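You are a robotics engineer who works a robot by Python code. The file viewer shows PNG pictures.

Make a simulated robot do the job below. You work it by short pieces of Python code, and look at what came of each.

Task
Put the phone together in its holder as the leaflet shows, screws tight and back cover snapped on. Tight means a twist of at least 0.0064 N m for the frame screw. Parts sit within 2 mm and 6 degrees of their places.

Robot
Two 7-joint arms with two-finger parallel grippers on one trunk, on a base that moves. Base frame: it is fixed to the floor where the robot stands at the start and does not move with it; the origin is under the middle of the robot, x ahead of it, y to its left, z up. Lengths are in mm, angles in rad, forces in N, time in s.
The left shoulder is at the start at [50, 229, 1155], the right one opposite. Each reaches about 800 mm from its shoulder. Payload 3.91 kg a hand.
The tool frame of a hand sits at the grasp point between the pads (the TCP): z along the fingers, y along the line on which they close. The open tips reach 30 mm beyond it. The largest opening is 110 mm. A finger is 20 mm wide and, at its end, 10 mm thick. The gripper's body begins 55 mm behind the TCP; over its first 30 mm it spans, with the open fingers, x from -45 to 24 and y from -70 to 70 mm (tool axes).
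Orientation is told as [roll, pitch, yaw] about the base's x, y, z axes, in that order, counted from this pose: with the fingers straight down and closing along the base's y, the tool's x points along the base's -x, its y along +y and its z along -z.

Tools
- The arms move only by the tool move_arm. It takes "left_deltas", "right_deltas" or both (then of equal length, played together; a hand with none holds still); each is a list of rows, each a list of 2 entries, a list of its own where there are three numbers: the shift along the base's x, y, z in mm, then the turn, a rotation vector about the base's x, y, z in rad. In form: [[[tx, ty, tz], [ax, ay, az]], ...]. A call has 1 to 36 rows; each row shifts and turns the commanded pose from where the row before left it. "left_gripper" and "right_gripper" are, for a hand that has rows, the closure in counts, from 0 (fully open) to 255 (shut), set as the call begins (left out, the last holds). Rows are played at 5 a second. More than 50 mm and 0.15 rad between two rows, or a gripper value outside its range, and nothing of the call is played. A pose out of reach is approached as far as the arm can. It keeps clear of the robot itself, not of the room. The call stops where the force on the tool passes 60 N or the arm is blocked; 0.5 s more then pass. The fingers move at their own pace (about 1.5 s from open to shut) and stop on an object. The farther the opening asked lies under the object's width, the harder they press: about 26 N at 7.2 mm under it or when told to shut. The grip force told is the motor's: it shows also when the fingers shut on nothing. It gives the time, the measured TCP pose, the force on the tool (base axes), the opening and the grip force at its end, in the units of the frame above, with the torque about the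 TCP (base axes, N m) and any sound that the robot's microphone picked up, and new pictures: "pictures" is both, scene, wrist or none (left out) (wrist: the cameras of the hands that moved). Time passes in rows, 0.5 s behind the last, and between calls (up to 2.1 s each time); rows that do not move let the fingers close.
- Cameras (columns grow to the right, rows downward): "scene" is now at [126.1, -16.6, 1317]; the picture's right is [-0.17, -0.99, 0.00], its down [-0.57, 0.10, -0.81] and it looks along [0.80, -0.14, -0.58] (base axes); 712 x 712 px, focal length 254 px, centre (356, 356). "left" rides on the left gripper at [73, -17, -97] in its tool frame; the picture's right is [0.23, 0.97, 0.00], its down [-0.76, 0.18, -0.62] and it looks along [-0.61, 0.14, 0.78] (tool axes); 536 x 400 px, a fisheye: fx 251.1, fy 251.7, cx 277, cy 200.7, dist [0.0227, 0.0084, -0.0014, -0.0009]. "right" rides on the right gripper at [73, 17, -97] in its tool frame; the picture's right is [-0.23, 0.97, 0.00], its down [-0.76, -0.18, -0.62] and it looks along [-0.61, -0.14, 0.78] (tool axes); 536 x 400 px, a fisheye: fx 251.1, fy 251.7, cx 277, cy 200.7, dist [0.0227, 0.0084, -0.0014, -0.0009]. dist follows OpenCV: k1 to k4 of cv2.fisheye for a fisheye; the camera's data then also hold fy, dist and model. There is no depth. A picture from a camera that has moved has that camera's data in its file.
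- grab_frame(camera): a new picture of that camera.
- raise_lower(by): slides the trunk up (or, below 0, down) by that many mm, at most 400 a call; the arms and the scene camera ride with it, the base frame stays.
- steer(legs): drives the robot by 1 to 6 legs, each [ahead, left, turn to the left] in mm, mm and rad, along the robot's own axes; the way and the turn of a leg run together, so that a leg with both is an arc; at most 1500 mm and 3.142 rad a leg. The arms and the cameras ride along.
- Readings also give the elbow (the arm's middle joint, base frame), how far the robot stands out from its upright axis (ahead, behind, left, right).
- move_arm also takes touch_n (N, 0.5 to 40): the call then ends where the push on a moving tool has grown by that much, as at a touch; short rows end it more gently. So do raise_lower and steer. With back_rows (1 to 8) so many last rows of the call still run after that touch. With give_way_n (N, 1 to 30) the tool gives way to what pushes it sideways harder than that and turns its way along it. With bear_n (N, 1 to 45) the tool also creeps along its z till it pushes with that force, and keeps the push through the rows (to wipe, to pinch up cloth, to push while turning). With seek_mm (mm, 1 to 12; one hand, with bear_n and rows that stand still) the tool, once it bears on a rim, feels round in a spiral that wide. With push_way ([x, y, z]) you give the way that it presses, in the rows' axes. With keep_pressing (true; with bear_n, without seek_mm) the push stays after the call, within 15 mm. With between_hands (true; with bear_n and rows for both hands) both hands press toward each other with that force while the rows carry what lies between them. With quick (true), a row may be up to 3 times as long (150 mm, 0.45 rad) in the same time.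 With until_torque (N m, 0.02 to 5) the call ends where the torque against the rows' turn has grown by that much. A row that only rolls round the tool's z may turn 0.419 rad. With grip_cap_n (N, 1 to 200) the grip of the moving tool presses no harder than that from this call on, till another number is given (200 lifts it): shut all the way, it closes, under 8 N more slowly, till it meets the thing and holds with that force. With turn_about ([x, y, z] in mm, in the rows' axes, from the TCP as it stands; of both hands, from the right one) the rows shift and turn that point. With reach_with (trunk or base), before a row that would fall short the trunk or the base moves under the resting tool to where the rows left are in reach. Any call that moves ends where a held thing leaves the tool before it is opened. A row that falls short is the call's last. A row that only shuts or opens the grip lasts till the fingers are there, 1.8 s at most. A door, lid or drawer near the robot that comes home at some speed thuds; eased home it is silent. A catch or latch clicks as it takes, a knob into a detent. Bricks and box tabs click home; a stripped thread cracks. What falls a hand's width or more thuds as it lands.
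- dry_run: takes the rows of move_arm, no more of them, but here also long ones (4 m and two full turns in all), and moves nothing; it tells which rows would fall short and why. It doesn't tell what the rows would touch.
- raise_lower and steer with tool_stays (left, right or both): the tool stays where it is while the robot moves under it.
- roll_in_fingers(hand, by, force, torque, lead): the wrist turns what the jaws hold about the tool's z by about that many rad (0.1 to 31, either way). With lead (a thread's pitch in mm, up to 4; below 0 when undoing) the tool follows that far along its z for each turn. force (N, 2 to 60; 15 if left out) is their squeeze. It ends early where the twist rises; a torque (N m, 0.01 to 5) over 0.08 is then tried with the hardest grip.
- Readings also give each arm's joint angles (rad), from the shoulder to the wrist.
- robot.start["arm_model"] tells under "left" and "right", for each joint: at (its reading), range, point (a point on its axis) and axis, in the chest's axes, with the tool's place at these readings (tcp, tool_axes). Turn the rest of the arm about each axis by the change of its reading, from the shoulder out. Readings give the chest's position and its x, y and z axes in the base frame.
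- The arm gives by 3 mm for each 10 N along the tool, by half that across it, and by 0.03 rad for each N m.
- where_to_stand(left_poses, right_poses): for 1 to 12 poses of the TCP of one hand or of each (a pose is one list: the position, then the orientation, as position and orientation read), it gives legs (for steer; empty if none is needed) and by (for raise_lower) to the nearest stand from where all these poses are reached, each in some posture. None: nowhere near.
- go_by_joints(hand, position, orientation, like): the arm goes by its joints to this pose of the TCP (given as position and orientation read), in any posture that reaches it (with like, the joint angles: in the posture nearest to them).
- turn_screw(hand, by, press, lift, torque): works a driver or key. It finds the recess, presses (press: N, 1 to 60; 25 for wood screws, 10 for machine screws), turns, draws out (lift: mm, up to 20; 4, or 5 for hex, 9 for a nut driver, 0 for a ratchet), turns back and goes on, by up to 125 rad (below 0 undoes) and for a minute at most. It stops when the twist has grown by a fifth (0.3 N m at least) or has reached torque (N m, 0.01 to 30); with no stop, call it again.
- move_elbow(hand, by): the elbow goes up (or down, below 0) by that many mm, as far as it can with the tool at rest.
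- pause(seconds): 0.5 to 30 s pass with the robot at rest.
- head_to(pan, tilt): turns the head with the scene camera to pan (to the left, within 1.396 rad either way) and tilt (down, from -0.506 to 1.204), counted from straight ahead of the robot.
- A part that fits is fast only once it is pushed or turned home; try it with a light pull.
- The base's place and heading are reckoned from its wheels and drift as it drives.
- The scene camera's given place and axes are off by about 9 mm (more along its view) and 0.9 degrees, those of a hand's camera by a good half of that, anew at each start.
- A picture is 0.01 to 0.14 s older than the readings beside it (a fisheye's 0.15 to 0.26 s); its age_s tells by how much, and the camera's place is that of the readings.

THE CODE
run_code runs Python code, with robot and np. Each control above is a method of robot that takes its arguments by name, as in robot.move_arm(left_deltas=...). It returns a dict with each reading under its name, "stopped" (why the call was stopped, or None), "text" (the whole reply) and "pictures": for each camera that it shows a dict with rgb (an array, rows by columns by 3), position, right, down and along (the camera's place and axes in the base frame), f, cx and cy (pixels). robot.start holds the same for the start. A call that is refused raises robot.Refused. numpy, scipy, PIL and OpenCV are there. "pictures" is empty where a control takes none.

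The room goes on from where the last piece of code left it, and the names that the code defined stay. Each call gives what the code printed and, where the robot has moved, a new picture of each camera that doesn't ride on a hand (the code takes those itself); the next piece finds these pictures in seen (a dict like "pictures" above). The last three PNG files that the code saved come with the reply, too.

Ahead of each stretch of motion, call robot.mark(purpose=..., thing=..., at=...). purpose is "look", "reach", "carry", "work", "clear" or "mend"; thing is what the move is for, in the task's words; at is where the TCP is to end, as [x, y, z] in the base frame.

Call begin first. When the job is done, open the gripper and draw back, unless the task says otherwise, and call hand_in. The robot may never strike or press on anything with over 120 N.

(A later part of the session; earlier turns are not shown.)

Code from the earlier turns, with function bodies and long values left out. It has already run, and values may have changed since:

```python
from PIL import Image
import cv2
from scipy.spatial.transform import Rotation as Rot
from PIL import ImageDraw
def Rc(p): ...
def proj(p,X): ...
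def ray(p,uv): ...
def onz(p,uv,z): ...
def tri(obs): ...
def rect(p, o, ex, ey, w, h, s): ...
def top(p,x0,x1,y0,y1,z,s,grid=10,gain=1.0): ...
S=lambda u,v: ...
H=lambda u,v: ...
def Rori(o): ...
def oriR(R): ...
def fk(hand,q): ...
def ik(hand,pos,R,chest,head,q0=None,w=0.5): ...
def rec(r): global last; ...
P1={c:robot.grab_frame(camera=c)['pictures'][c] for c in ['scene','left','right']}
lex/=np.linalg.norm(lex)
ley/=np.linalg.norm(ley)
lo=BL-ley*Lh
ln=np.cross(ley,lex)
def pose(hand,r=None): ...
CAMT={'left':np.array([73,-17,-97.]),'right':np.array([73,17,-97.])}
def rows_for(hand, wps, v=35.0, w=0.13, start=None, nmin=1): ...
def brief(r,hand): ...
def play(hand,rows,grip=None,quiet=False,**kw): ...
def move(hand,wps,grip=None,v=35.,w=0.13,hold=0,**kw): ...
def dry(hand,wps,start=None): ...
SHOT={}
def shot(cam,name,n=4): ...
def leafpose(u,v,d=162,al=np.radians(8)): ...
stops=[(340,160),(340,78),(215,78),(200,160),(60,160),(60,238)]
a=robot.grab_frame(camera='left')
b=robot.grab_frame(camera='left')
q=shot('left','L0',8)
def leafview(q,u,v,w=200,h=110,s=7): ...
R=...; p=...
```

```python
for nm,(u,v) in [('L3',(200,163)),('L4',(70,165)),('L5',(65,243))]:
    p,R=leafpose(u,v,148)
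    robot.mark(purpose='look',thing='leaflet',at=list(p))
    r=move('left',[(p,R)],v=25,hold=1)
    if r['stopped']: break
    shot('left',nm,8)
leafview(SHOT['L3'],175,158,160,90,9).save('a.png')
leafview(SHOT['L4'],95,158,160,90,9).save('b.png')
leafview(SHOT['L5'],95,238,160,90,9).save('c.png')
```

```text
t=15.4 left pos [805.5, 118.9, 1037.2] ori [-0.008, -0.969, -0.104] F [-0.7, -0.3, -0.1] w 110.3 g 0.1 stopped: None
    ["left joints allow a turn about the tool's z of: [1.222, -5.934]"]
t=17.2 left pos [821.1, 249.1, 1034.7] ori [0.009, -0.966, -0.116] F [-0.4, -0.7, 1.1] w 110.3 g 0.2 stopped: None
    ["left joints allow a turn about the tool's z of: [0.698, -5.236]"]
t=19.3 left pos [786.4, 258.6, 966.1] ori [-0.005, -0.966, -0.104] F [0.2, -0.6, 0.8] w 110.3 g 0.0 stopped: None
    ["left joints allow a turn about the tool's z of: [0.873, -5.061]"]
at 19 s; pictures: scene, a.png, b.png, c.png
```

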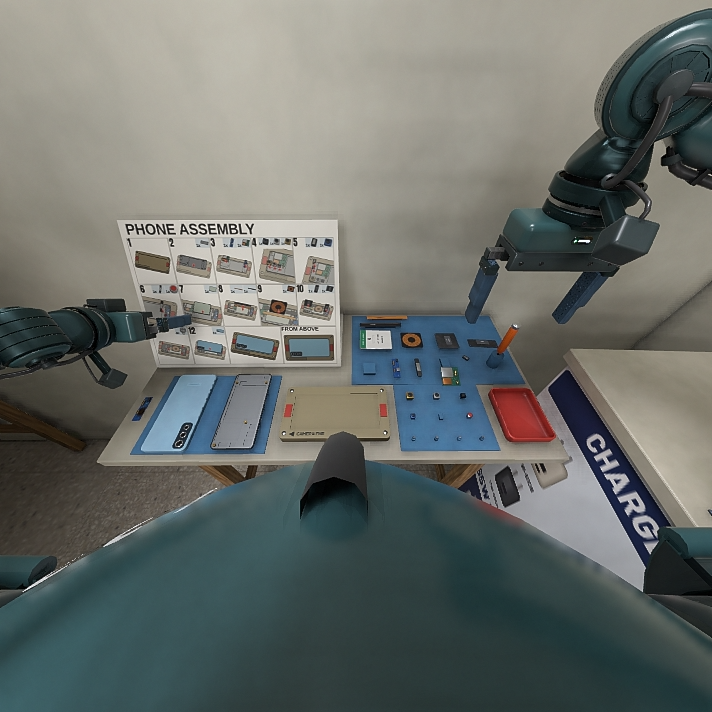

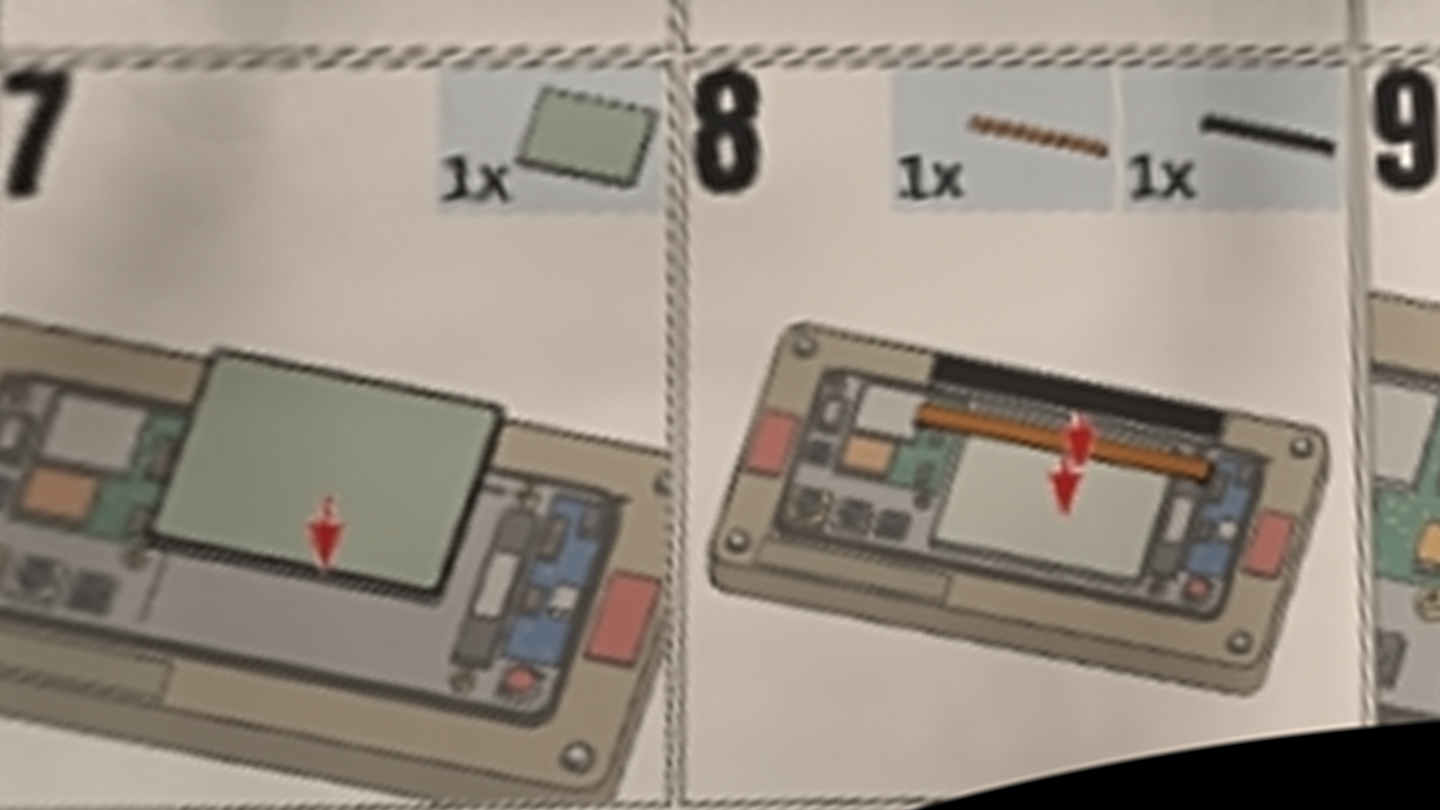

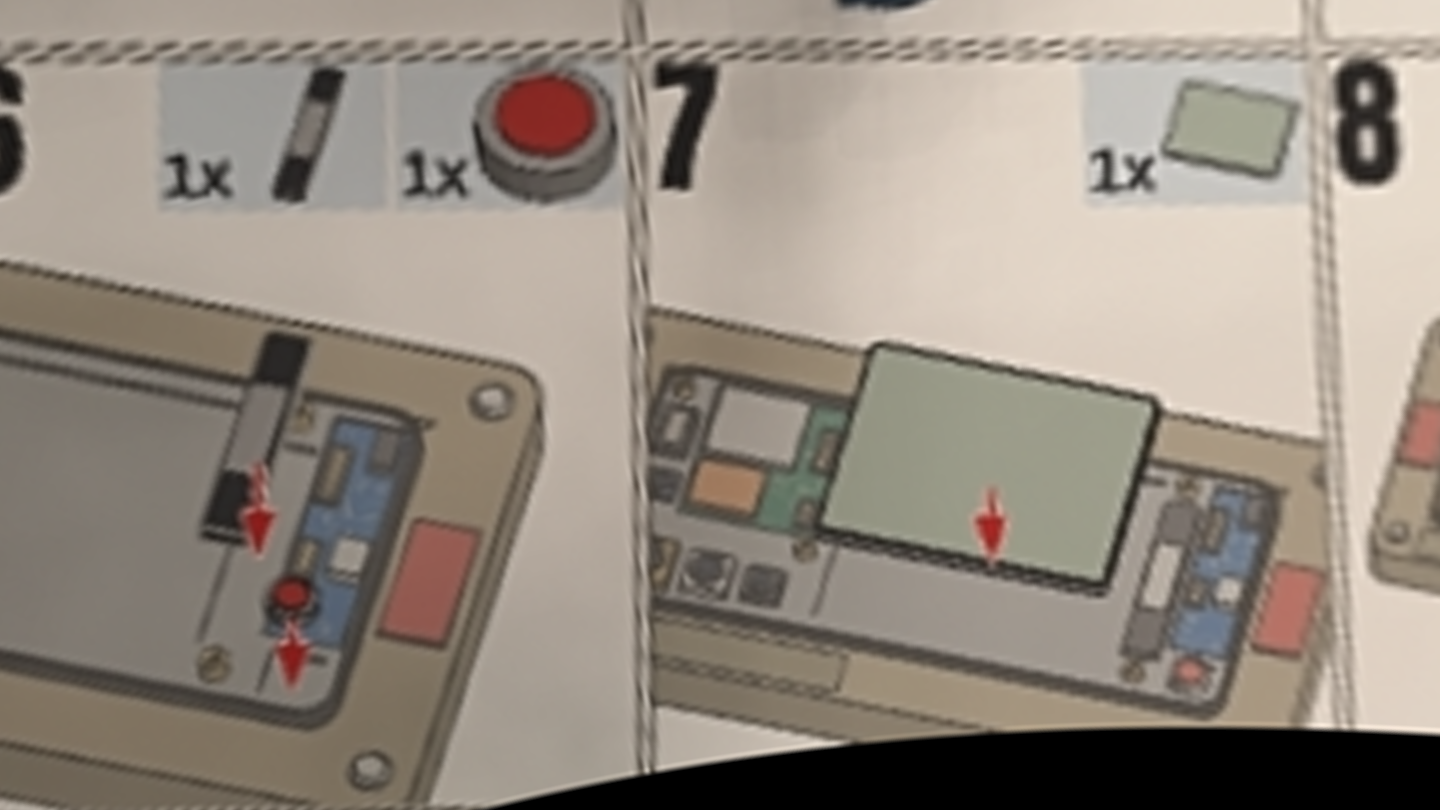

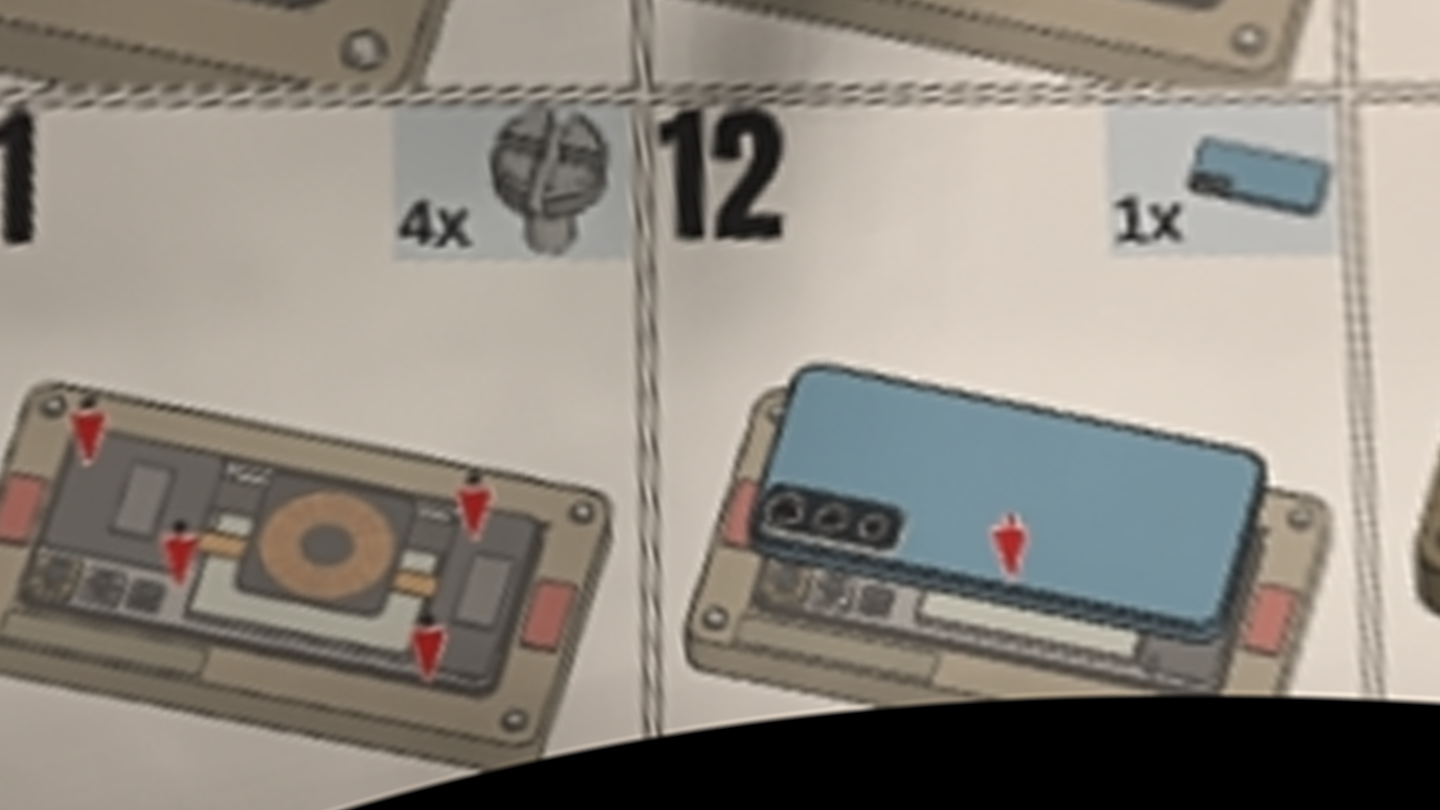

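```python
TY=-0.096
def Rz(yaw): return Rori([0,0,yaw])
W=[([705,235,975],Rori([0,-0.35,0.45])),([660,190,945],Rz(TY+np.pi/2))]
dry('left',W+[([655,130,940],Rz(TY+2.4)),([650,85,925],Rz(TY+np.pi))])
robot.mark(purpose='reach',thing='frame',at=[650,85,925])
move('left',W,v=25,hold=1)
q=shot('left','A1',8)
top(q,560,780,40,330,850,4.8,grid=20).save('a.png')
Image.fromarray(q['rgb']).resize((1072,800),Image.LANCZOS).save('b.png')
```

```text
every row is in reach
t=23.1 left pos [658.1, 190.1, 946.3] ori [-0.005, 0.0, 1.473] F [0.0, -0.8, 1.3] w 110.3 g 0.0 stopped: None
    ["left joints allow a turn about the tool's z of: [2.094, -3.665]"]
at 23 s; pictures: scene, a.png, b.png
```

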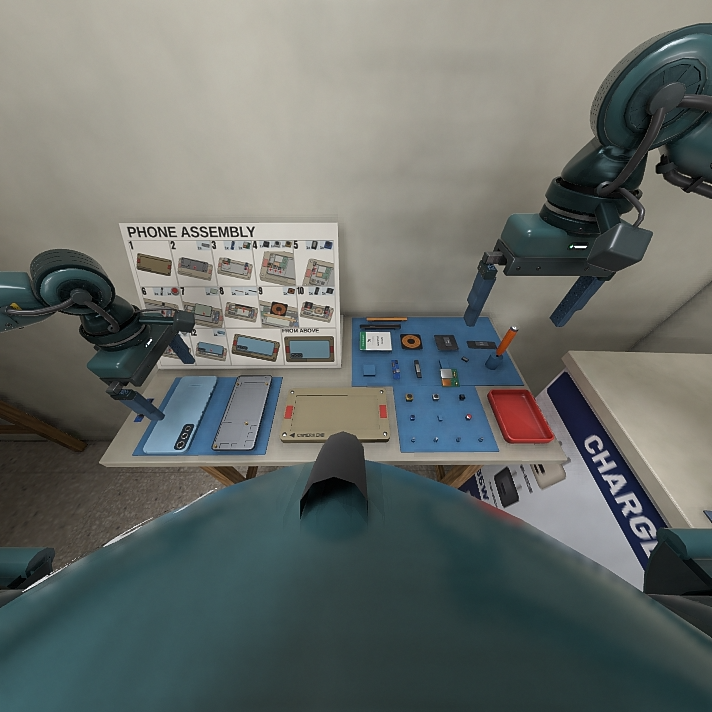

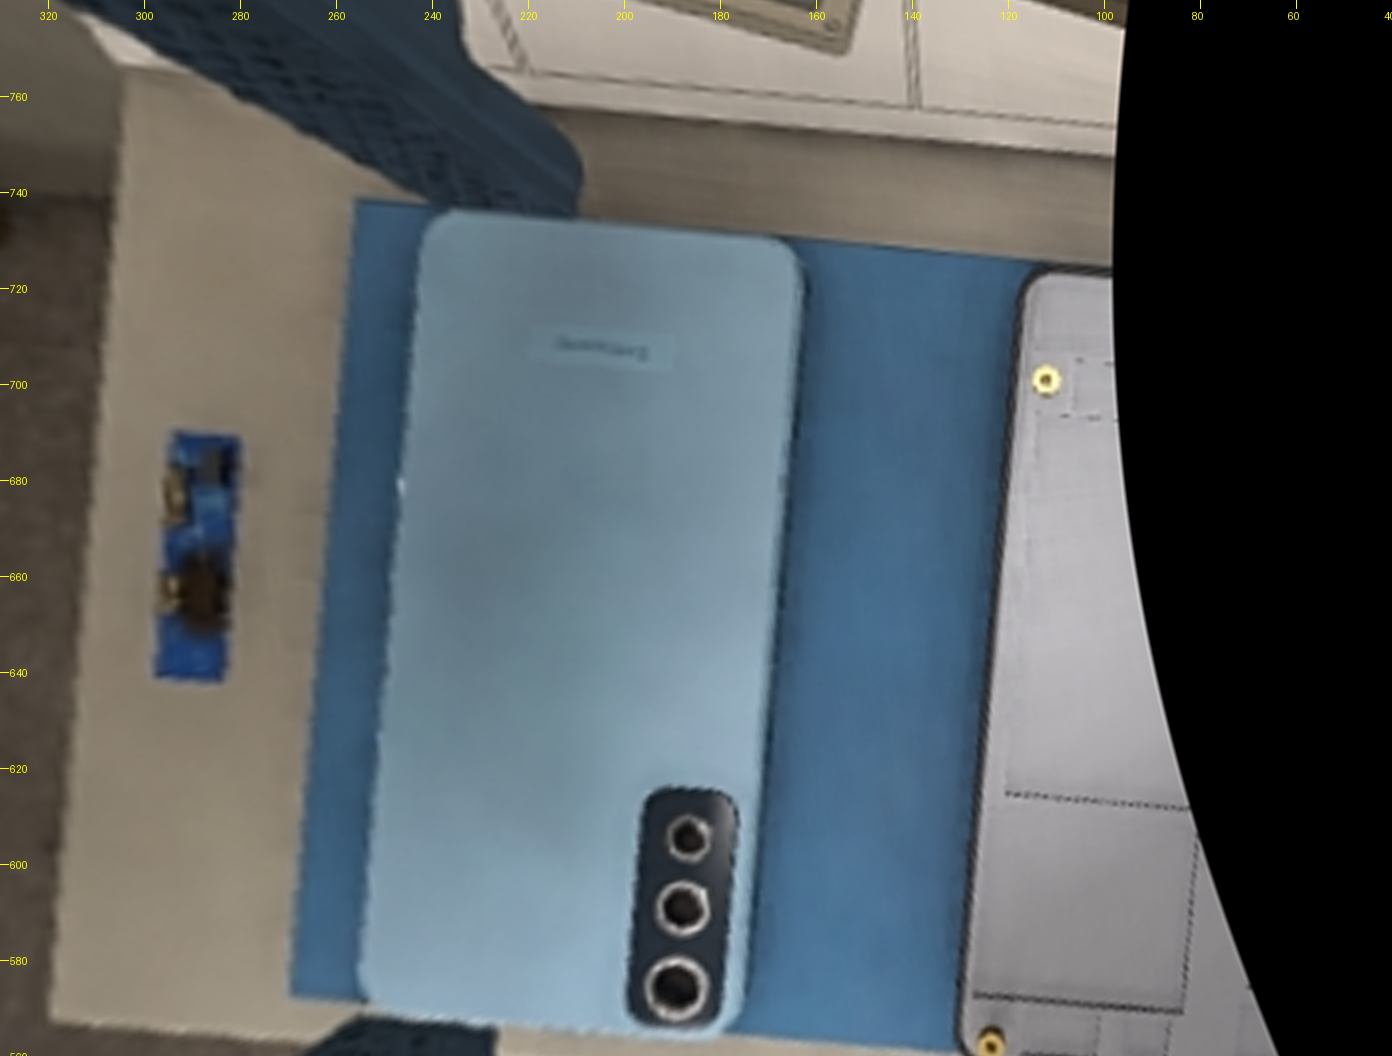

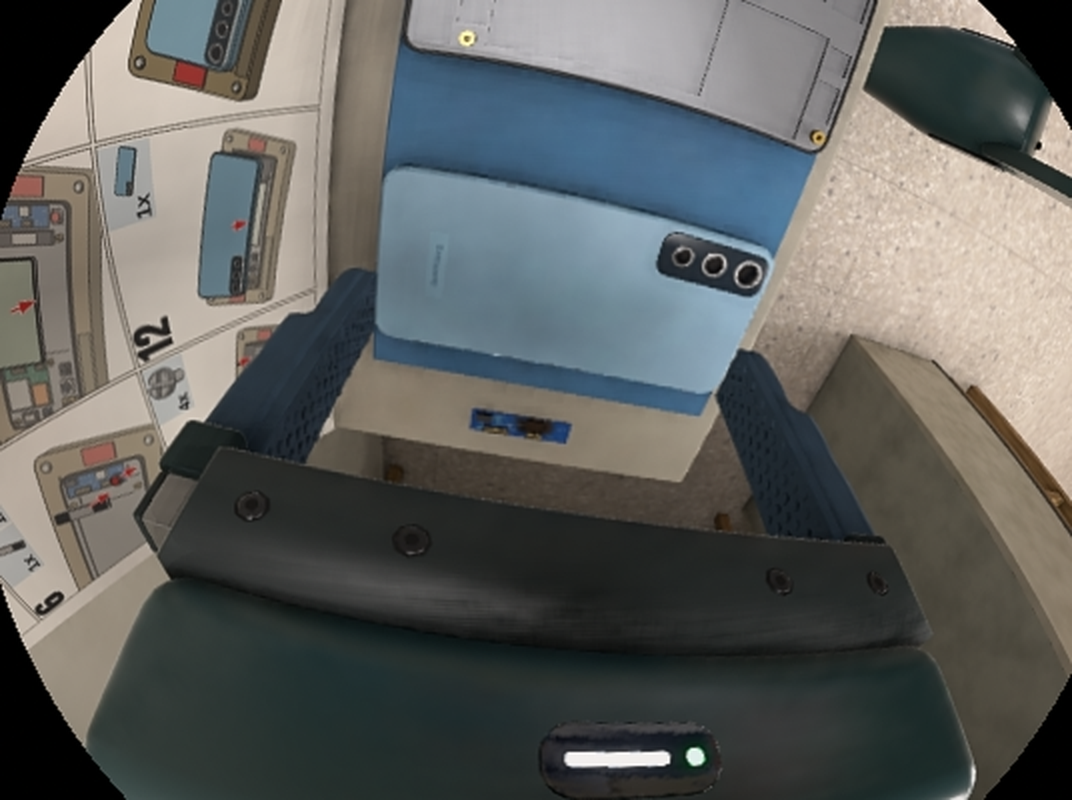

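```python
move('left',[([640,83,925],Rz(TY+np.pi-0.001))],v=25,hold=1)
q=shot('left','A2',8)
top(q,540,750,-40,200,858,5.5,grid=20).save('a.png')
Image.fromarray(q['rgb']).resize((1072,800),Image.LANCZOS).save('b.png')
```

```text
t=26.1 left pos [639.9, 83.4, 926.9] ori [0.007, 0.003, 3.047] F [-1.2, 0.0, -0.1] w 110.3 g 0.1 stopped: None
    ["left joints allow a turn about the tool's z of: [4.189, -1.745]"]
at 26 s; pictures: scene, a.png, b.png
```

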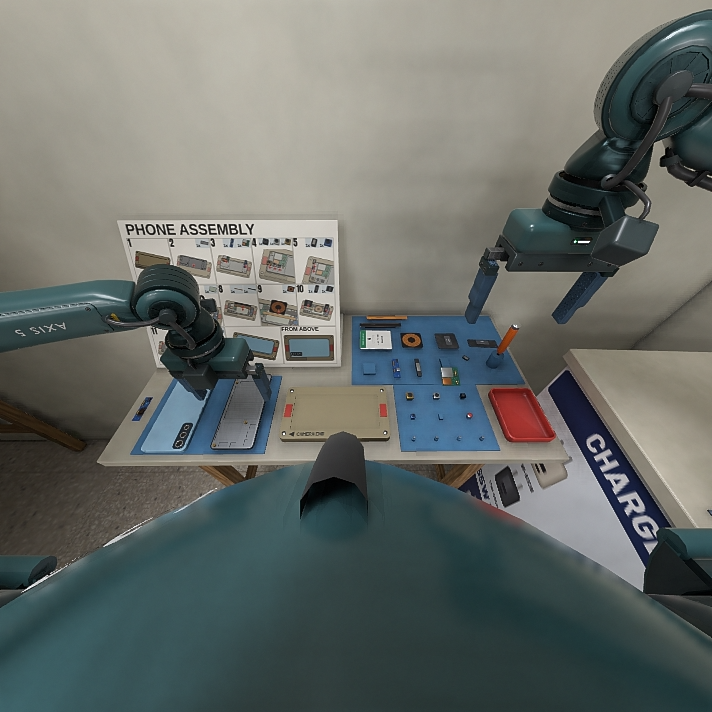

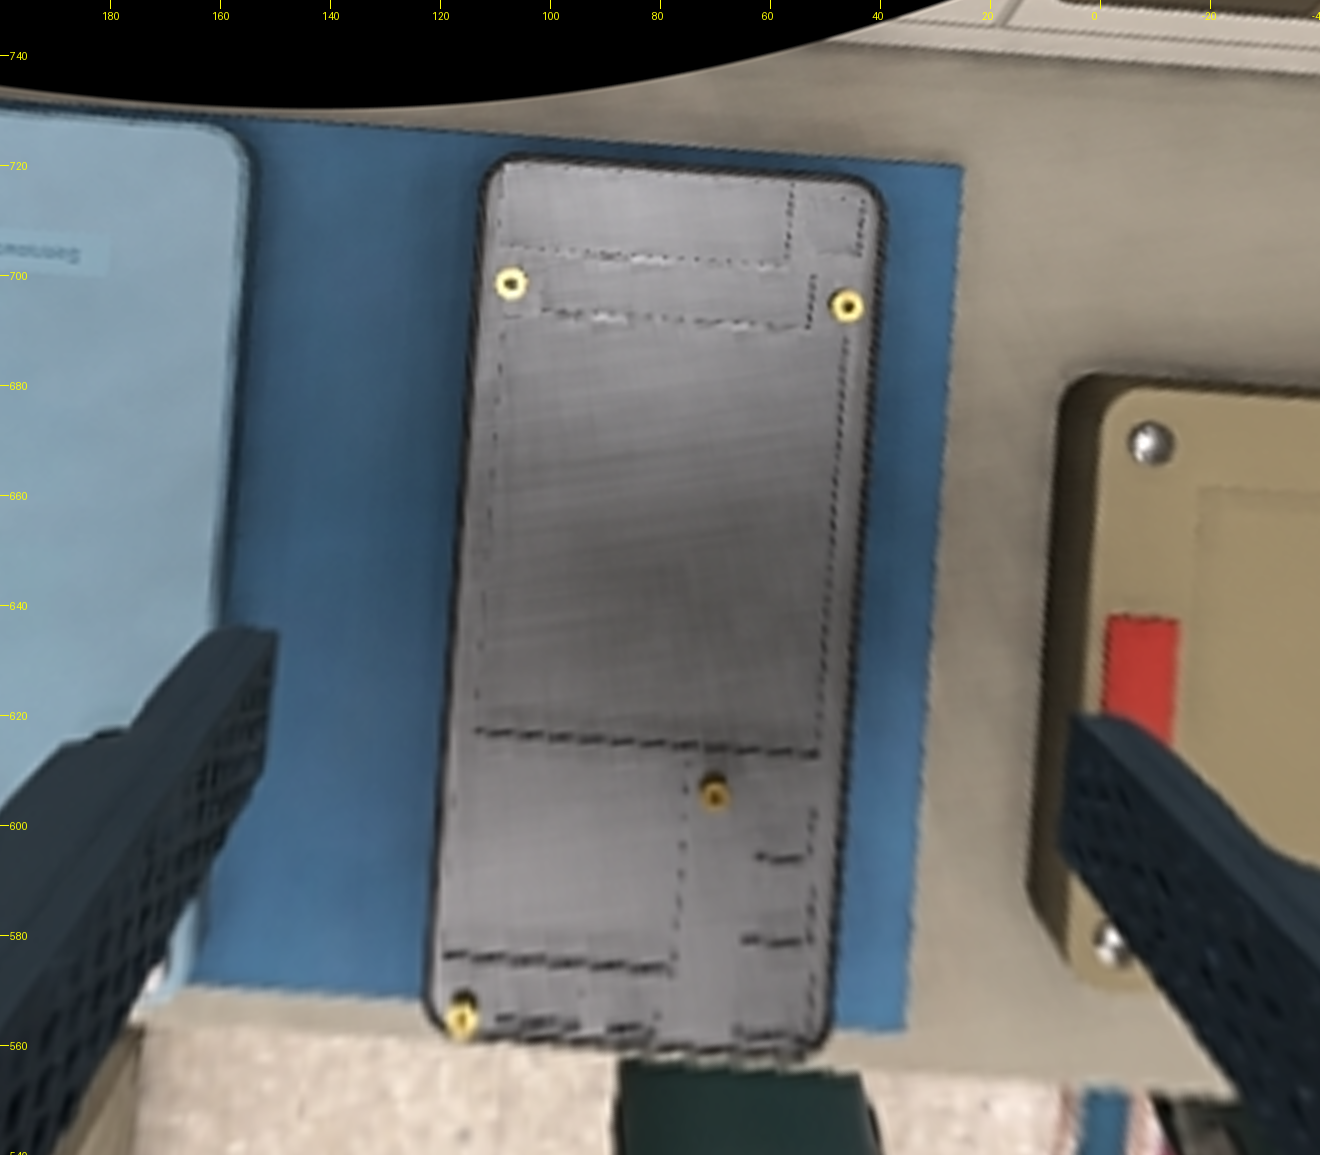

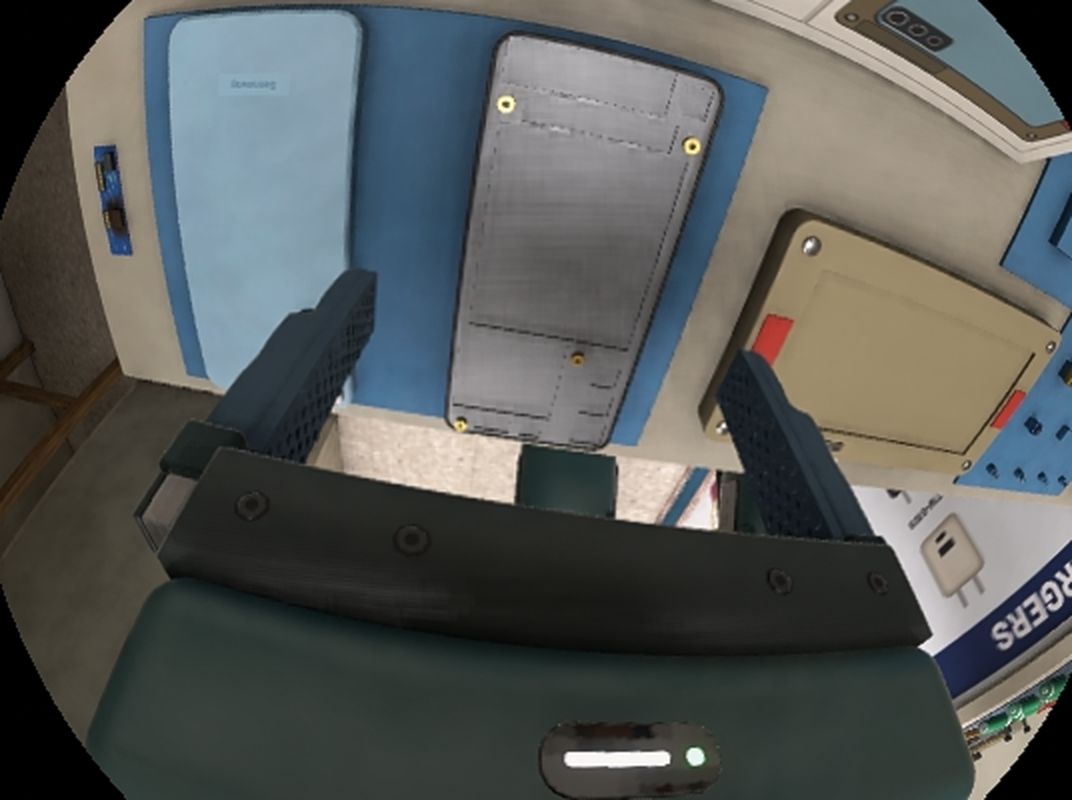

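```python
for c in ['scene','left','right']:
    P1[c]['cam']=c; SHOT['P1'+c[0]]=P1[c]
CAL={c:np.zeros(6) for c in ['scene','left','right']}
def corr(p,cal=None,dv=None):
    cal=CAL[p['cam']] if cal is None else cal
    if dv is not None: cal=cal+dv
    R=Rc(p); q=dict(p); R2=R@Rot.from_rotvec(cal[:3]).as_matrix()
    q['position']=p['position']+R@cal[3:]; q['right'],q['down'],q['along']=R2.T
    return q
def V(n): return corr(SHOT[n])
def gray(im): return cv2.cvtColor(im,cv2.COLOR_RGB2GRAY).astype(np.float32)
# masks of what rides with the hand camera
def handmask(cam):
    m=np.zeros((400,536),np.uint8); cv2.circle(m,(277,200),262,255,-1)
    if cam=='left':
        for poly in [[(0,400),(0,215),(80,205),(135,150),(175,128),(195,130),(195,170),(160,226),(375,258),(352,200),(365,168),(388,170),(445,262),(536,280),(536,400)]]:
            cv2.fillPoly(m,[np.array(poly,np.int32)],0)
    else:
        for poly in [[(0,400),(0,280),(100,255),(160,170),(190,160),(205,190),(180,250),(400,215),(365,165),(365,125),(390,123),(440,160),(480,205),(536,215),(536,400)]]:
            cv2.fillPoly(m,[np.array(poly,np.int32)],0)
    m[:3]=0;m[-3:]=0;m[:,:3]=0;m[:,-3:]=0
    return m
MASK={c:handmask(c) for c in ['left','right']}
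def subpix(res):
    _,mx,_,(j,i)=cv2.minMaxLoc(res)
    if 0<i<res.shape[0]-1 and 0<j<res.shape[1]-1:
        dj=.5*(res[i,j-1]-res[i,j+1])/(res[i,j-1]-2*mx+res[i,j+1]); di=.5*(res[i-1,j]-res[i+1,j])/(res[i-1,j]-2*mx+res[i+1,j])
        return j+dj,i+di,mx
    return j,i,-1
def planematch(names,o,ex,ey,w,h,s,half,search,tag,nf=150,thr=.88,blur=1.5):
    ims={};ms={};vs={n:V(n) for n in names}
    for n in names:
        ims[n]=cv2.GaussianBlur(gray(rect(vs[n],o,ex,ey,w,h,s)),(0,0),blur)
        mk=MASK.get(vs[n]['cam'],np.full(vs[n]['rgb'].shape[:2],255,np.uint8))
        ms[n]=rect({**vs[n],'rgb':mk},o,ex,ey,w,h,s)>250
    hp=int(half*s); sp=int(search*s); obs=[];k=0;used=[]
    for n0 in names:
        mk=cv2.erode(ms[n0].astype(np.uint8),np.ones((2*hp+1,2*hp+1),np.uint8),borderValue=0)
        fs=cv2.goodFeaturesToTrack(ims[n0],nf,0.03,hp*1.5,mask=mk,blockSize=hp)
        if fs is None: continue
        for (j,i) in fs[:,0].astype(int):
            X=o+j/s*ex+i/s*ey
            ds={n:np.linalg.norm(vs[n]['position']-X) for n in names}
            if ds[n0]>1.15*min(ds.values()): continue
            T=ims[n0][i-hp:i+hp+1,j-hp:j+hp+1]; cur=[(n0,proj(vs[n0],X))]
            for n in names:
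                if n==n0: continue
                i0=max(0,i-hp-sp);j0=max(0,j-hp-sp); A=ims[n][i0:i+hp+sp+1,j0:j+hp+sp+1]
                if min(A.shape)<=2*hp+3: continue
                a,b,mx=subpix(cv2.matchTemplate(A,T,cv2.TM_CCOEFF_NORMED))
                if mx<thr: continue
                jj,ii=j0+a+hp,i0+b+hp
                if not ms[n][int(ii)-hp:int(ii)+hp+1,int(jj)-hp:int(jj)+hp+1].all(): continue
                cur.append((n,proj(vs[n],o+jj/s*ex+ii/s*ey)))
            if len(cur)>=2:
                obs+=[(n,f'{tag}{k}',uv) for n,uv in cur];k+=1
    return obs
obsL=planematch(['L0','L1','L2','L3','L4','L5','P1l','A1','A2'],lo-8*ln-10*lex,lex,ley,440,310,2.5,7,14,'lf',nf=200)
from collections import Counter
print(len(obsL),Counter(o[0] for o in obsL))
```

```text
733 Counter({'P1l': 147, 'L0': 130, 'L3': 103, 'L1': 101, 'L2': 95, 'L4': 85, 'L5': 54, 'A1': 14, 'A2': 4})
at 26 s; pictures: none, as the robot has not moved
```

```python
def crops(items,half=12,z=10,cols=6):
    # items: (view,label,uv)
    n=len(items); rws=(n+cols-1)//cols; sz=2*half*z
    I=Image.new('RGB',(cols*(sz+4),rws*(sz+4)))
    for k,(v,lab,uv) in enumerate(items):
        im=SHOT[v]['rgb']; M=np.array([[1/z,0,uv[0]-half],[0,1/z,uv[1]-half]])
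        c=Image.fromarray(cv2.warpAffine(im,M,(sz,sz),flags=cv2.INTER_CUBIC|cv2.WARP_INVERSE_MAP)); d=ImageDraw.Draw(c)
        m=sz/2
        for a,b in [((m-14,m),(m-4,m)),((m+4,m),(m+14,m)),((m,m-14),(m,m-4)),((m,m+4),(m,m+14))]: d.line([a,b],fill=(255,0,255))
        d.text((2,2),f'{v} {lab} {uv[0]:.1f},{uv[1]:.1f}',fill=(255,255,0))
        I.paste(c,((k%cols)*(sz+4),(k//cols)*(sz+4)))
    return I
def ringfit(v,X,rad,search=5,s=8,ring=None):
    # centre of point symmetry near X on the level plane through X
    p=V(v); h=rad+search
    im=rect(p,np.array(X)+[h,h,0],[0,-1,0],[-1,0,0],2*h,2*h,s).astype(np.float32)
    n=int(rad*s); yy,xx=np.mgrid[-n:n+1,-n:n+1]; mk=(xx**2+yy**2<=n*n); rb=(np.hypot(xx,yy)[mk]/2).astype(int); cnt=np.bincount(rb)
    res=np.zeros((im.shape[0]-2*n,im.shape[1]-2*n),np.float32)
    for i in range(0,res.shape[0],2):
        for j in range(0,res.shape[1],2):
            P=im[i:i+2*n+1,j:j+2*n+1][mk]; P=P-P.mean(0)
            res[i,j]=sum((np.bincount(rb,P[:,c])**2/cnt).sum() for c in range(3))
    a,b,mx=subpix(np.ascontiguousarray(res[::2,::2]))
    Y=np.array(X)+[h,h,0]+(2*a+n)/s*np.array([0,-1,0])+(2*b+n)/s*np.array([-1,0,0])
    return proj(p,Y)
man={'A2':{'b1':H(506,104),'b2':H(692,146),'b3':H(577,358),'b4':H(460,425),'h1':H(811,244),'h2':H(1051,346),'h3':H(966,465)},
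     'A1':{'b1':H(467,38),'b4':H(817,137),'c1':H(683,256),'c2':H(714,264),'c3':H(748,273)},
     'P1l':{'b2':H(646,121),'b1':H(716,144),'b3':H(699,22),'h1':H(583,77),'h2':H(355,43),'c1':H(819,60),'c2':H(823,45),'c3':H(827,30)}}
obsM=[]
for v in man:
    for k,uv in man[v].items():
        X=onz(V(v),uv,858); obsM.append((v,k,ringfit(v,X,{'b':4,'h':5.5,'c':6}[k[0]],search=2)))
cor={'A2':{'m1':H(768,87),'m2':H(639,446),'m4':H(144,15),'t1':H(124,374)},'A1':{'m4':H(374,357),'m3':H(701,415),'t1':H(682,482)},'P1l':{'m1':H(607,143),'m4':H(836,217),'m3':H(902,55),'t1':H(943,73)}}
for v in cor:
    for k,uv in cor[v].items(): obsM.append((v,k,np.array(uv)))
crops(obsM,half=9,z=10,cols=8).save('a.png')
```

```text
at 26 s; pictures: a.png
```

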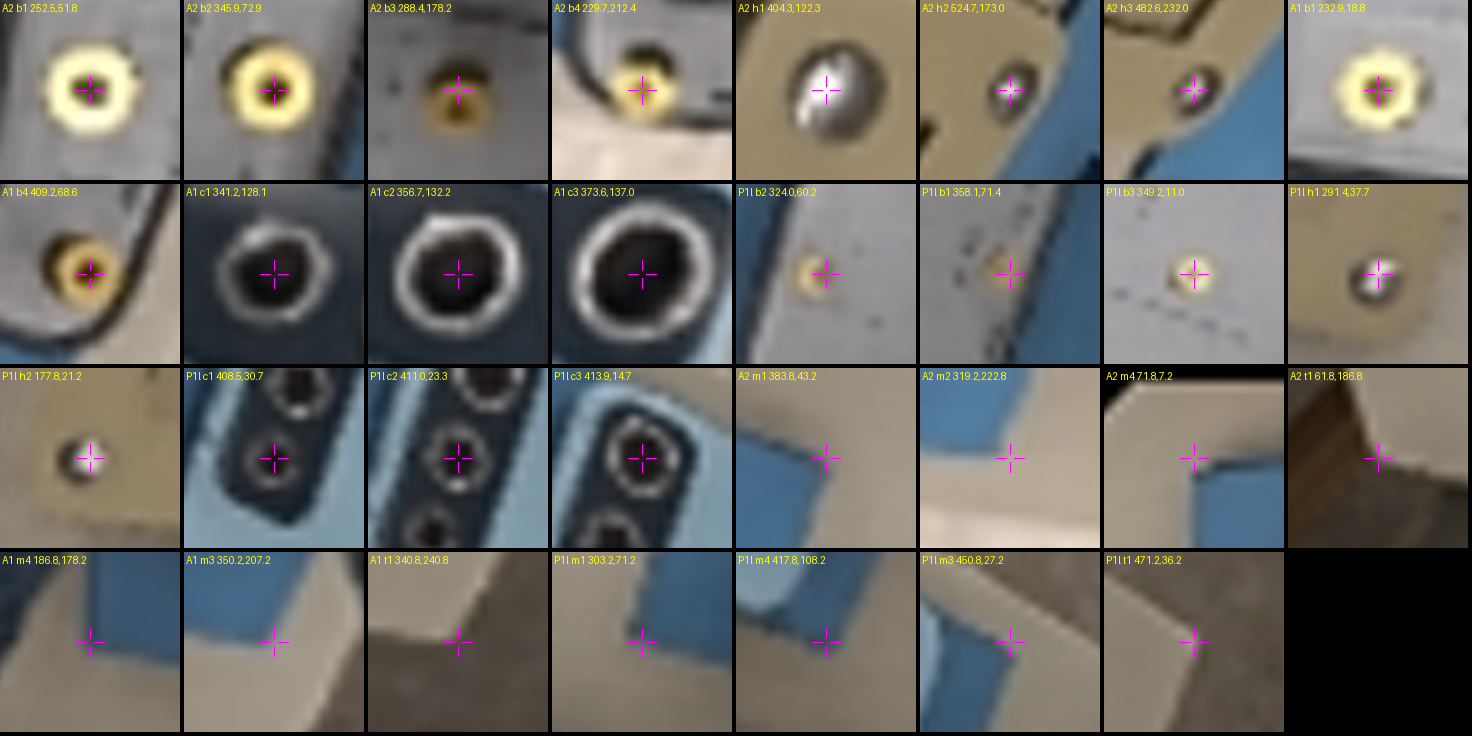

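```python
adj={('A2','b3'):(0,1.6),('A2','b4'):(0,.3),('A2','h1'):(1.2,.1),('A2','h2'):(.4,.1),('P1l','b2'):(-1.1,.1),('P1l','b1'):(-.7,-.1),('P1l','h1'):(-.3,.4),('P1l','h2'):(-.9,.1),('P1l','c1'):(-.2,.2),
 ('A2','m1'):(.3,.6),('A2','m2'):(-1,-.2),('A2','m4'):(-.2,.8),('A2','t1'):(0,.3),('A1','m4'):(-.5,.8),('A1','m3'):(-.4,.4),('A1','t1'):(-.7,.1),('P1l','m1'):(-1.6,-.1),('P1l','m4'):(.6,1),('P1l','m3'):(.6,1),('P1l','t1'):(.4,.3),('A1','b1'):(0,-.1),('A1','c1'):(-.2,-.1)}
obsM=[(v,k,uv+np.array(adj.get((v,k),(0,0)))) for v,k,uv in obsM]
from scipy.sparse import lil_matrix
def BA(obs,cams=('left',),sv=(0.0015,0.3),planar='lf',wt=None,priors=None,verbose=True):
    views=sorted({o[0] for o in obs}); cnt=Counter(o[1] for o in obs); ids=sorted(k for k in cnt if cnt[k]>=2)
    obs=[o for o in obs if cnt[o[1]]>=2]; pi={k:i for i,k in enumerate(ids)}
    X0=np.array([tri([(V(o[0]),o[2]) for o in obs if o[1]==k])[0] for k in ids])
    byv={v:(np.array([pi[o[1]] for o in obs if o[0]==v]),np.array([o[2] for o in obs if o[0]==v]),np.array([(0.8 if o[1].startswith(planar) else 0.4)*(wt or {}).get(v,1) for o in obs if o[0]==v])) for v in views}
    pl=np.array([i for i,k in enumerate(ids) if k.startswith(planar)],int)
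    nc=6*len(cams); nv=6*len(views)
    def unpack(x): return {c:x[6*i:6*i+6] for i,c in enumerate(cams)},x[nc:nc+nv].reshape(-1,6),x[nc+nv:nc+nv+3],x[nc+nv+3:].reshape(-1,3)
    sc=np.array([.01]*3+[5]*3); s_v=np.array([sv[0]]*3+[sv[1]]*3)
    def f(x):
        cal,dv,pp,X=unpack(x); out=[]
        for i,v in enumerate(views):
            p=SHOT[v]; idx,uv,w=byv[v]
            out.append(((proj(corr(p,cal.get(p['cam']),dv[i]),X[idx])-uv)/w[:,None]).ravel())
        D=X[pl]-lo
        out+=[x[:nc]/np.tile(sc,len(cams)),(dv/s_v).ravel(),(D@ln-pp[0]-pp[1]*(D@lex)/100-pp[2]*(D@ley)/100)/0.3,pp/100]
        return np.concatenate(out)
    x0=np.r_[np.concatenate([CAL[c] for c in cams]),np.zeros(nv+3),X0.ravel()]
    m=len(f(x0)); Sp=lil_matrix((m,len(x0)),dtype=int); r0=0
    for i,v in enumerate(views):
        for j in byv[v][0]:
            Sp[r0:r0+2,:nc]=1; Sp[r0:r0+2,nc+6*i:nc+6*i+6]=1; Sp[r0:r0+2,nc+nv+3+3*j:nc+nv+6+3*j]=1; r0+=2
    nobs=r0
    for j in range(nc+nv): Sp[r0,j]=1; r0+=1
    for j in pl: Sp[r0,nc+nv:nc+nv+3]=1; Sp[r0,nc+nv+3+3*j:nc+nv+6+3*j]=1; r0+=1
    for j in range(3): Sp[r0,nc+nv+j]=1; r0+=1
    from scipy.optimize._numdiff import approx_derivative,group_columns
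    import scipy.sparse as sps, scipy.sparse.linalg as spl
    Sp=Sp.tocsr(); grp=group_columns(Sp); x=x0
    for it in range(12):
        r=f(x); J=approx_derivative(f,x,sparsity=(Sp,grp),abs_step=1e-5,method='2-point')
        w=np.ones(m); w[:nobs]=1/np.sqrt(1+(r[:nobs]/1.5)**2) if it>1 else 1
        Jw=sps.diags(w)@J; Hh=(Jw.T@Jw).tocsc(); x=x-spl.spsolve(Hh+1e-6*sps.eye(len(x)),Jw.T@(w*r))
    cal,dv,pp,X=unpack(x); r=f(x)
    cov=np.linalg.inv(Hh.toarray()+1e-6*np.eye(len(x))); sd=np.sqrt(np.diag(cov))
    if verbose:
        for i,c in enumerate(cams): print(c,'rot mrad',cal[c][:3]*1000,'t',cal[c][3:],'sd',sd[6*i:6*i+3]*1000,sd[6*i+3:6*i+6])
        r0=0
        for i,v in enumerate(views):
            n=len(byv[v][0]); e=r[r0:r0+2*n].reshape(-1,2)*byv[v][2][:,None]; r0+=2*n
            print(v,n,'med err %.2f'%np.median(np.linalg.norm(e,axis=1)),dv[i,:3]*1000,dv[i,3:])
        for k in ids:
            if not k.startswith(planar): print(k,X[pi[k]],sd[nc+nv+3+3*pi[k]:][:3])
        print('plane',pp)
    return cal,dict(zip(views,dv)),{k:X[pi[k]] for k in ids},pp
cal,dvs,PT,pp=BA(obsL+obsM)
```

```text
left rot mrad [ 1.09  3.21 10.55] t [-4.22 -2.38 -1.88] sd [1.77 1.22 1.19] [0.38 0.63 0.32]
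A1 22 med err 0.11 [ 0.63  0.24 -0.62] [-0.02 -0.07 -0.15]
A2 13 med err 0.23 [ 1.11 -1.64  1.44] [-0.   -0.14 -0.16]
L0 130 med err 0.41 [-1.35  1.26  6.87] [-0.81  1.2  -1.37]
L1 101 med err 0.19 [ 0.38 -3.39 -1.6 ] [-0.42 -0.38  0.58]
L2 95 med err 0.21 [ 1.    0.69 -0.83] [ 0.48 -0.62  0.42]
L3 103 med err 0.16 [-3.08  1.35 -2.57] [0.41 0.29 0.49]
L4 85 med err 0.15 [-2.19 -1.36 -1.35] [ 0.02  0.54 -0.27]
L5 54 med err 0.09 [1.87 0.14 0.03] [ 0.09 -0.49 -0.14]
P1l 159 med err 0.26 [ 1.65  2.78 -1.13] [ 0.23 -0.35  0.59]
b1 [702.18 109.12 860.87] [0.38 0.39 1.94]
b2 [696.71  47.98 854.45] [0.46 0.49 1.77]
b3 [607.56  73.96 856.5 ] [0.79 0.44 1.44]
b4 [568.88 120.68 858.57] [1.72 0.48 2.4 ]
c1 [609.76 182.83 853.02] [1.05 1.38 3.33]
c2 [595.55 183.88 853.84] [1.13 1.28 2.96]
c3 [579.1  185.41 853.81] [1.21 1.2  2.66]
h1 [670.42  -8.87 853.65] [0.53 0.66 1.38]
h2 [ 656.97 -192.44  857.65] [0.81 1.06 1.32]
m1 [723.39  18.73 837.08] [0.49 0.61 1.75]
m3 [571.81 273.47 842.41] [1.62 2.86 3.63]
m4 [740.14 247.46 855.89] [0.76 2.01 2.65]
t1 [568.73 322.52 845.73] [1.31 2.32 2.15]
plane [-11.36  -2.51   5.12]
at 26 s; pictures: none, as the robot has not moved
```

```python
for n in ['L0','L1','L2','L3','L4','L5','A1','A2']:
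    p=SHOT[n]; rd=p['read']
    mt=p['R'].T@(p['position']-p['tcp']); Rm=p['R'].T@Rc(p)
    if n=='L0': Rm0=Rm
    C=np.array(rd['chest axes']).T
    a,b,_=fk('left',rd['left_joint angles']); a=np.array(rd['chest position'])+C@a; b=C@b
    print(n,mt,Rot.from_matrix(Rm0.T@Rm).as_rotvec()*1000,'fk-tcp',a-p['tcp'],Rot.from_matrix(b@p['R'].T).as_rotvec()*1000,rd['robot x, y, heading'],rd['chest position'],rd['chest axes'][0],p['age_s'])
for i in range(4):
    a=robot.grab_frame(camera='left'); p=a['pictures']['left']; print(p['position'],p['along']*1000,a['text'],a['taken'])
print(np.abs(p['rgb'].astype(float)-SHOT['A2']['rgb']).mean())
```

```text
L0 [ 72.24 -16.19 -97.72] [0. 0. 0.] fk-tcp [1.88 0.13 0.16] [1.13 3.57 2.59] [259.1, -97.7, -0.092] [259.1, -99.3, 1154.5] [0.9953, -0.0964, -0.0002] 0.189
L1 [ 73.01 -16.67 -98.95] [-4.75 -2.43 -2.46] fk-tcp [ 0.68 -0.67  0.76] [ 1.55 -0.36  0.67] [259.1, -97.7, -0.092] [258.9, -99.5, 1154.5] [0.9953, -0.0964, 0.0] 0.206
L2 [ 73.54 -16.84 -98.7 ] [-4.75 -1.17 -2.35] fk-tcp [-0.59  0.59  0.02] [ 0.08 -0.93 -0.12] [259.1, -97.7, -0.092] [257.8, -98.3, 1156.7] [0.9953, -0.0964, 0.0] 0.207
L3 [ 71.95 -16.49 -98.98] [-2.11 -0.87 -0.46] fk-tcp [0.53 1.85 0.33] [1.33 2.15 3.39] [259.1, -97.7, -0.092] [257.8, -98.3, 1156.7] [0.9953, -0.0964, -0.0001] 0.207
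L4 [ 71.99 -15.46 -98.85] [-3.15 -2.15 -4.49] fk-tcp [-0.51  1.19  0.64] [-0.71  0.62  0.48] [259.1, -97.7, -0.092] [257.8, -98.4, 1156.7] [0.9953, -0.0964, 0.0] 0.208
L5 [ 71.86 -16.18 -98.96] [-5.57 -3.   -3.04] fk-tcp [0.34 0.43 1.02] [-0.51 -2.89 -0.91] [259.1, -97.7, -0.092] [257.8, -98.3, 1156.7] [0.9953, -0.0964, -0.0001] 0.192
A1 [ 71.58 -17.56 -98.61] [-2.41 -1.09 -2.17] fk-tcp [ 0.65 -1.19  1.44] [-2.58 -1.56 -1.01] [259.1, -97.7, -0.092] [257.5, -99.8, 1163.5] [0.9953, -0.0964, 0.0001] 0.21
A2 [ 72.87 -17.85 -97.61] [-1.81 -3.62 -1.89] fk-tcp [ 0.33  0.57 -1.1 ] [ 0.67 -0.04 -0.43] [259.1, -97.7, -0.092] [257.2, -99.0, 1157.3] [0.9953, -0.0964, 0.0001] 0.177
[ 713.9   95.  1024.6] [-614.8  -88.3 -783.7] taken 
[ 713.9   95.  1024.6] [-614.8  -88.3 -783.7] taken 
[ 713.9   95.  1024.6] [-614.8  -88.3 -783.7] taken 
[ 713.9   95.  1024.6] [-614.8  -88.3 -783.7] taken 
0.9828202736318408
at 26 s; pictures: none, as the robot has not moved
```

```python
cal,dvs,PT,pp=BA(obsL+obsM,sv=(0.006,1.5))
print('---- only table points')
cal2,dvs2,PT2,pp2=BA(obsM,sv=(0.001,.3))
```

```text
left rot mrad [4.52 3.47 6.93] t [-2.78 -0.66 -2.24] sd [3.77 3.74 3.24] [0.85 1.65 1.05]
A1 22 med err 0.08 [ 0.72 -0.64 -3.31] [-0.59 -0.44  0.74]
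A2 13 med err 0.13 [  1.5  -12.42   7.67] [ 0.61 -0.99 -0.91]
L0 130 med err 0.18 [22.22  6.16  9.35] [-1.85  6.72 -1.92]
L1 101 med err 0.10 [-4.13 -0.03 -1.56] [-0.6  -0.64  0.89]
L2 95 med err 0.09 [-3.34  0.64 -1.96] [ 1.32 -1.18  0.19]
L3 103 med err 0.12 [-7.89  1.18 -3.06] [ 1.09 -0.36  0.32]
L4 85 med err 0.10 [-3.96 -0.79 -1.23] [ 0.38 -0.14 -0.47]
L5 54 med err 0.08 [-0.55  0.3  -1.4 ] [ 0.23 -1.25 -0.4 ]
P1l 159 med err 0.12 [-2.95  6.86 -2.01] [-0.83 -1.79  1.36]
b1 [702.61 109.84 858.11] [1.19 0.94 2.62]
b2 [697.29  48.11 857.96] [1.2  1.03 2.48]
b3 [607.95  74.06 857.18] [1.41 1.09 2.44]
b4 [568.88 121.07 858.67] [2.75 1.25 3.81]
c1 [609.3 183.3 852.8] [1.65 1.85 4.01]
c2 [595.06 184.3  853.55] [1.72 1.8  3.72]
c3 [578.58 185.76 853.41] [1.8  1.77 3.49]
h1 [670.82  -8.17 855.96] [1.26 1.18 2.36]
h2 [ 655.45 -191.87  857.34] [1.62 1.89 2.98]
m1 [723.43  19.38 841.22] [1.24 1.13 2.55]
m3 [570.47 274.62 840.76] [2.28 3.62 4.61]
m4 [743.71 256.96 844.63] [1.66 2.4  3.48]
t1 [565.92 326.5  841.11] [2.22 3.43 3.57]
plane [-10.15  -2.59   5.15]
---- only table points
left rot mrad [1.41 1.16 6.13] t [-2.94 -3.27 -2.69] sd [3.58 3.84 4.78] [0.78 3.2  3.94]
A1 8 med err 0.09 [ 0.29  0.07 -0.09] [-0.02 -0.14  0.03]
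A2 9 med err 0.13 [-0.1  -0.58  0.36] [-0.04  0.07 -0.02]
P1l 12 med err 0.18 [-0.18  0.53 -0.21] [ 0.05  0.06 -0.02]
b1 [702.64 107.81 856.11] [0.43 0.48 5.27]
b2 [697.36  46.89 852.19] [0.57 0.55 5.31]
b3 [607.07  72.88 854.57] [0.84 0.65 5.21]
b4 [568.46 119.56 857.77] [1.93 0.88 5.7 ]
c1 [609.26 181.6  852.47] [1.19 1.52 6.16]
c2 [595.06 182.59 853.33] [1.27 1.43 5.92]
c3 [578.63 184.07 853.31] [1.34 1.38 5.74]
h1 [671.53  -9.83 852.79] [0.88 0.73 5.2 ]
h2 [ 658.55 -195.08  855.55] [1.84 1.28 5.22]
m1 [724.42  17.56 834.73] [0.65 0.73 5.3 ]
m3 [571.64 271.44 842.7 ] [1.85 3.05 6.29]
m4 [740.49 248.03 853.89] [1.03 1.94 5.56]
t1 [568.8  319.47 846.77] [1.66 2.66 5.5 ]
plane [0. 0. 0.]
at 26 s; pictures: none, as the robot has not moved
```

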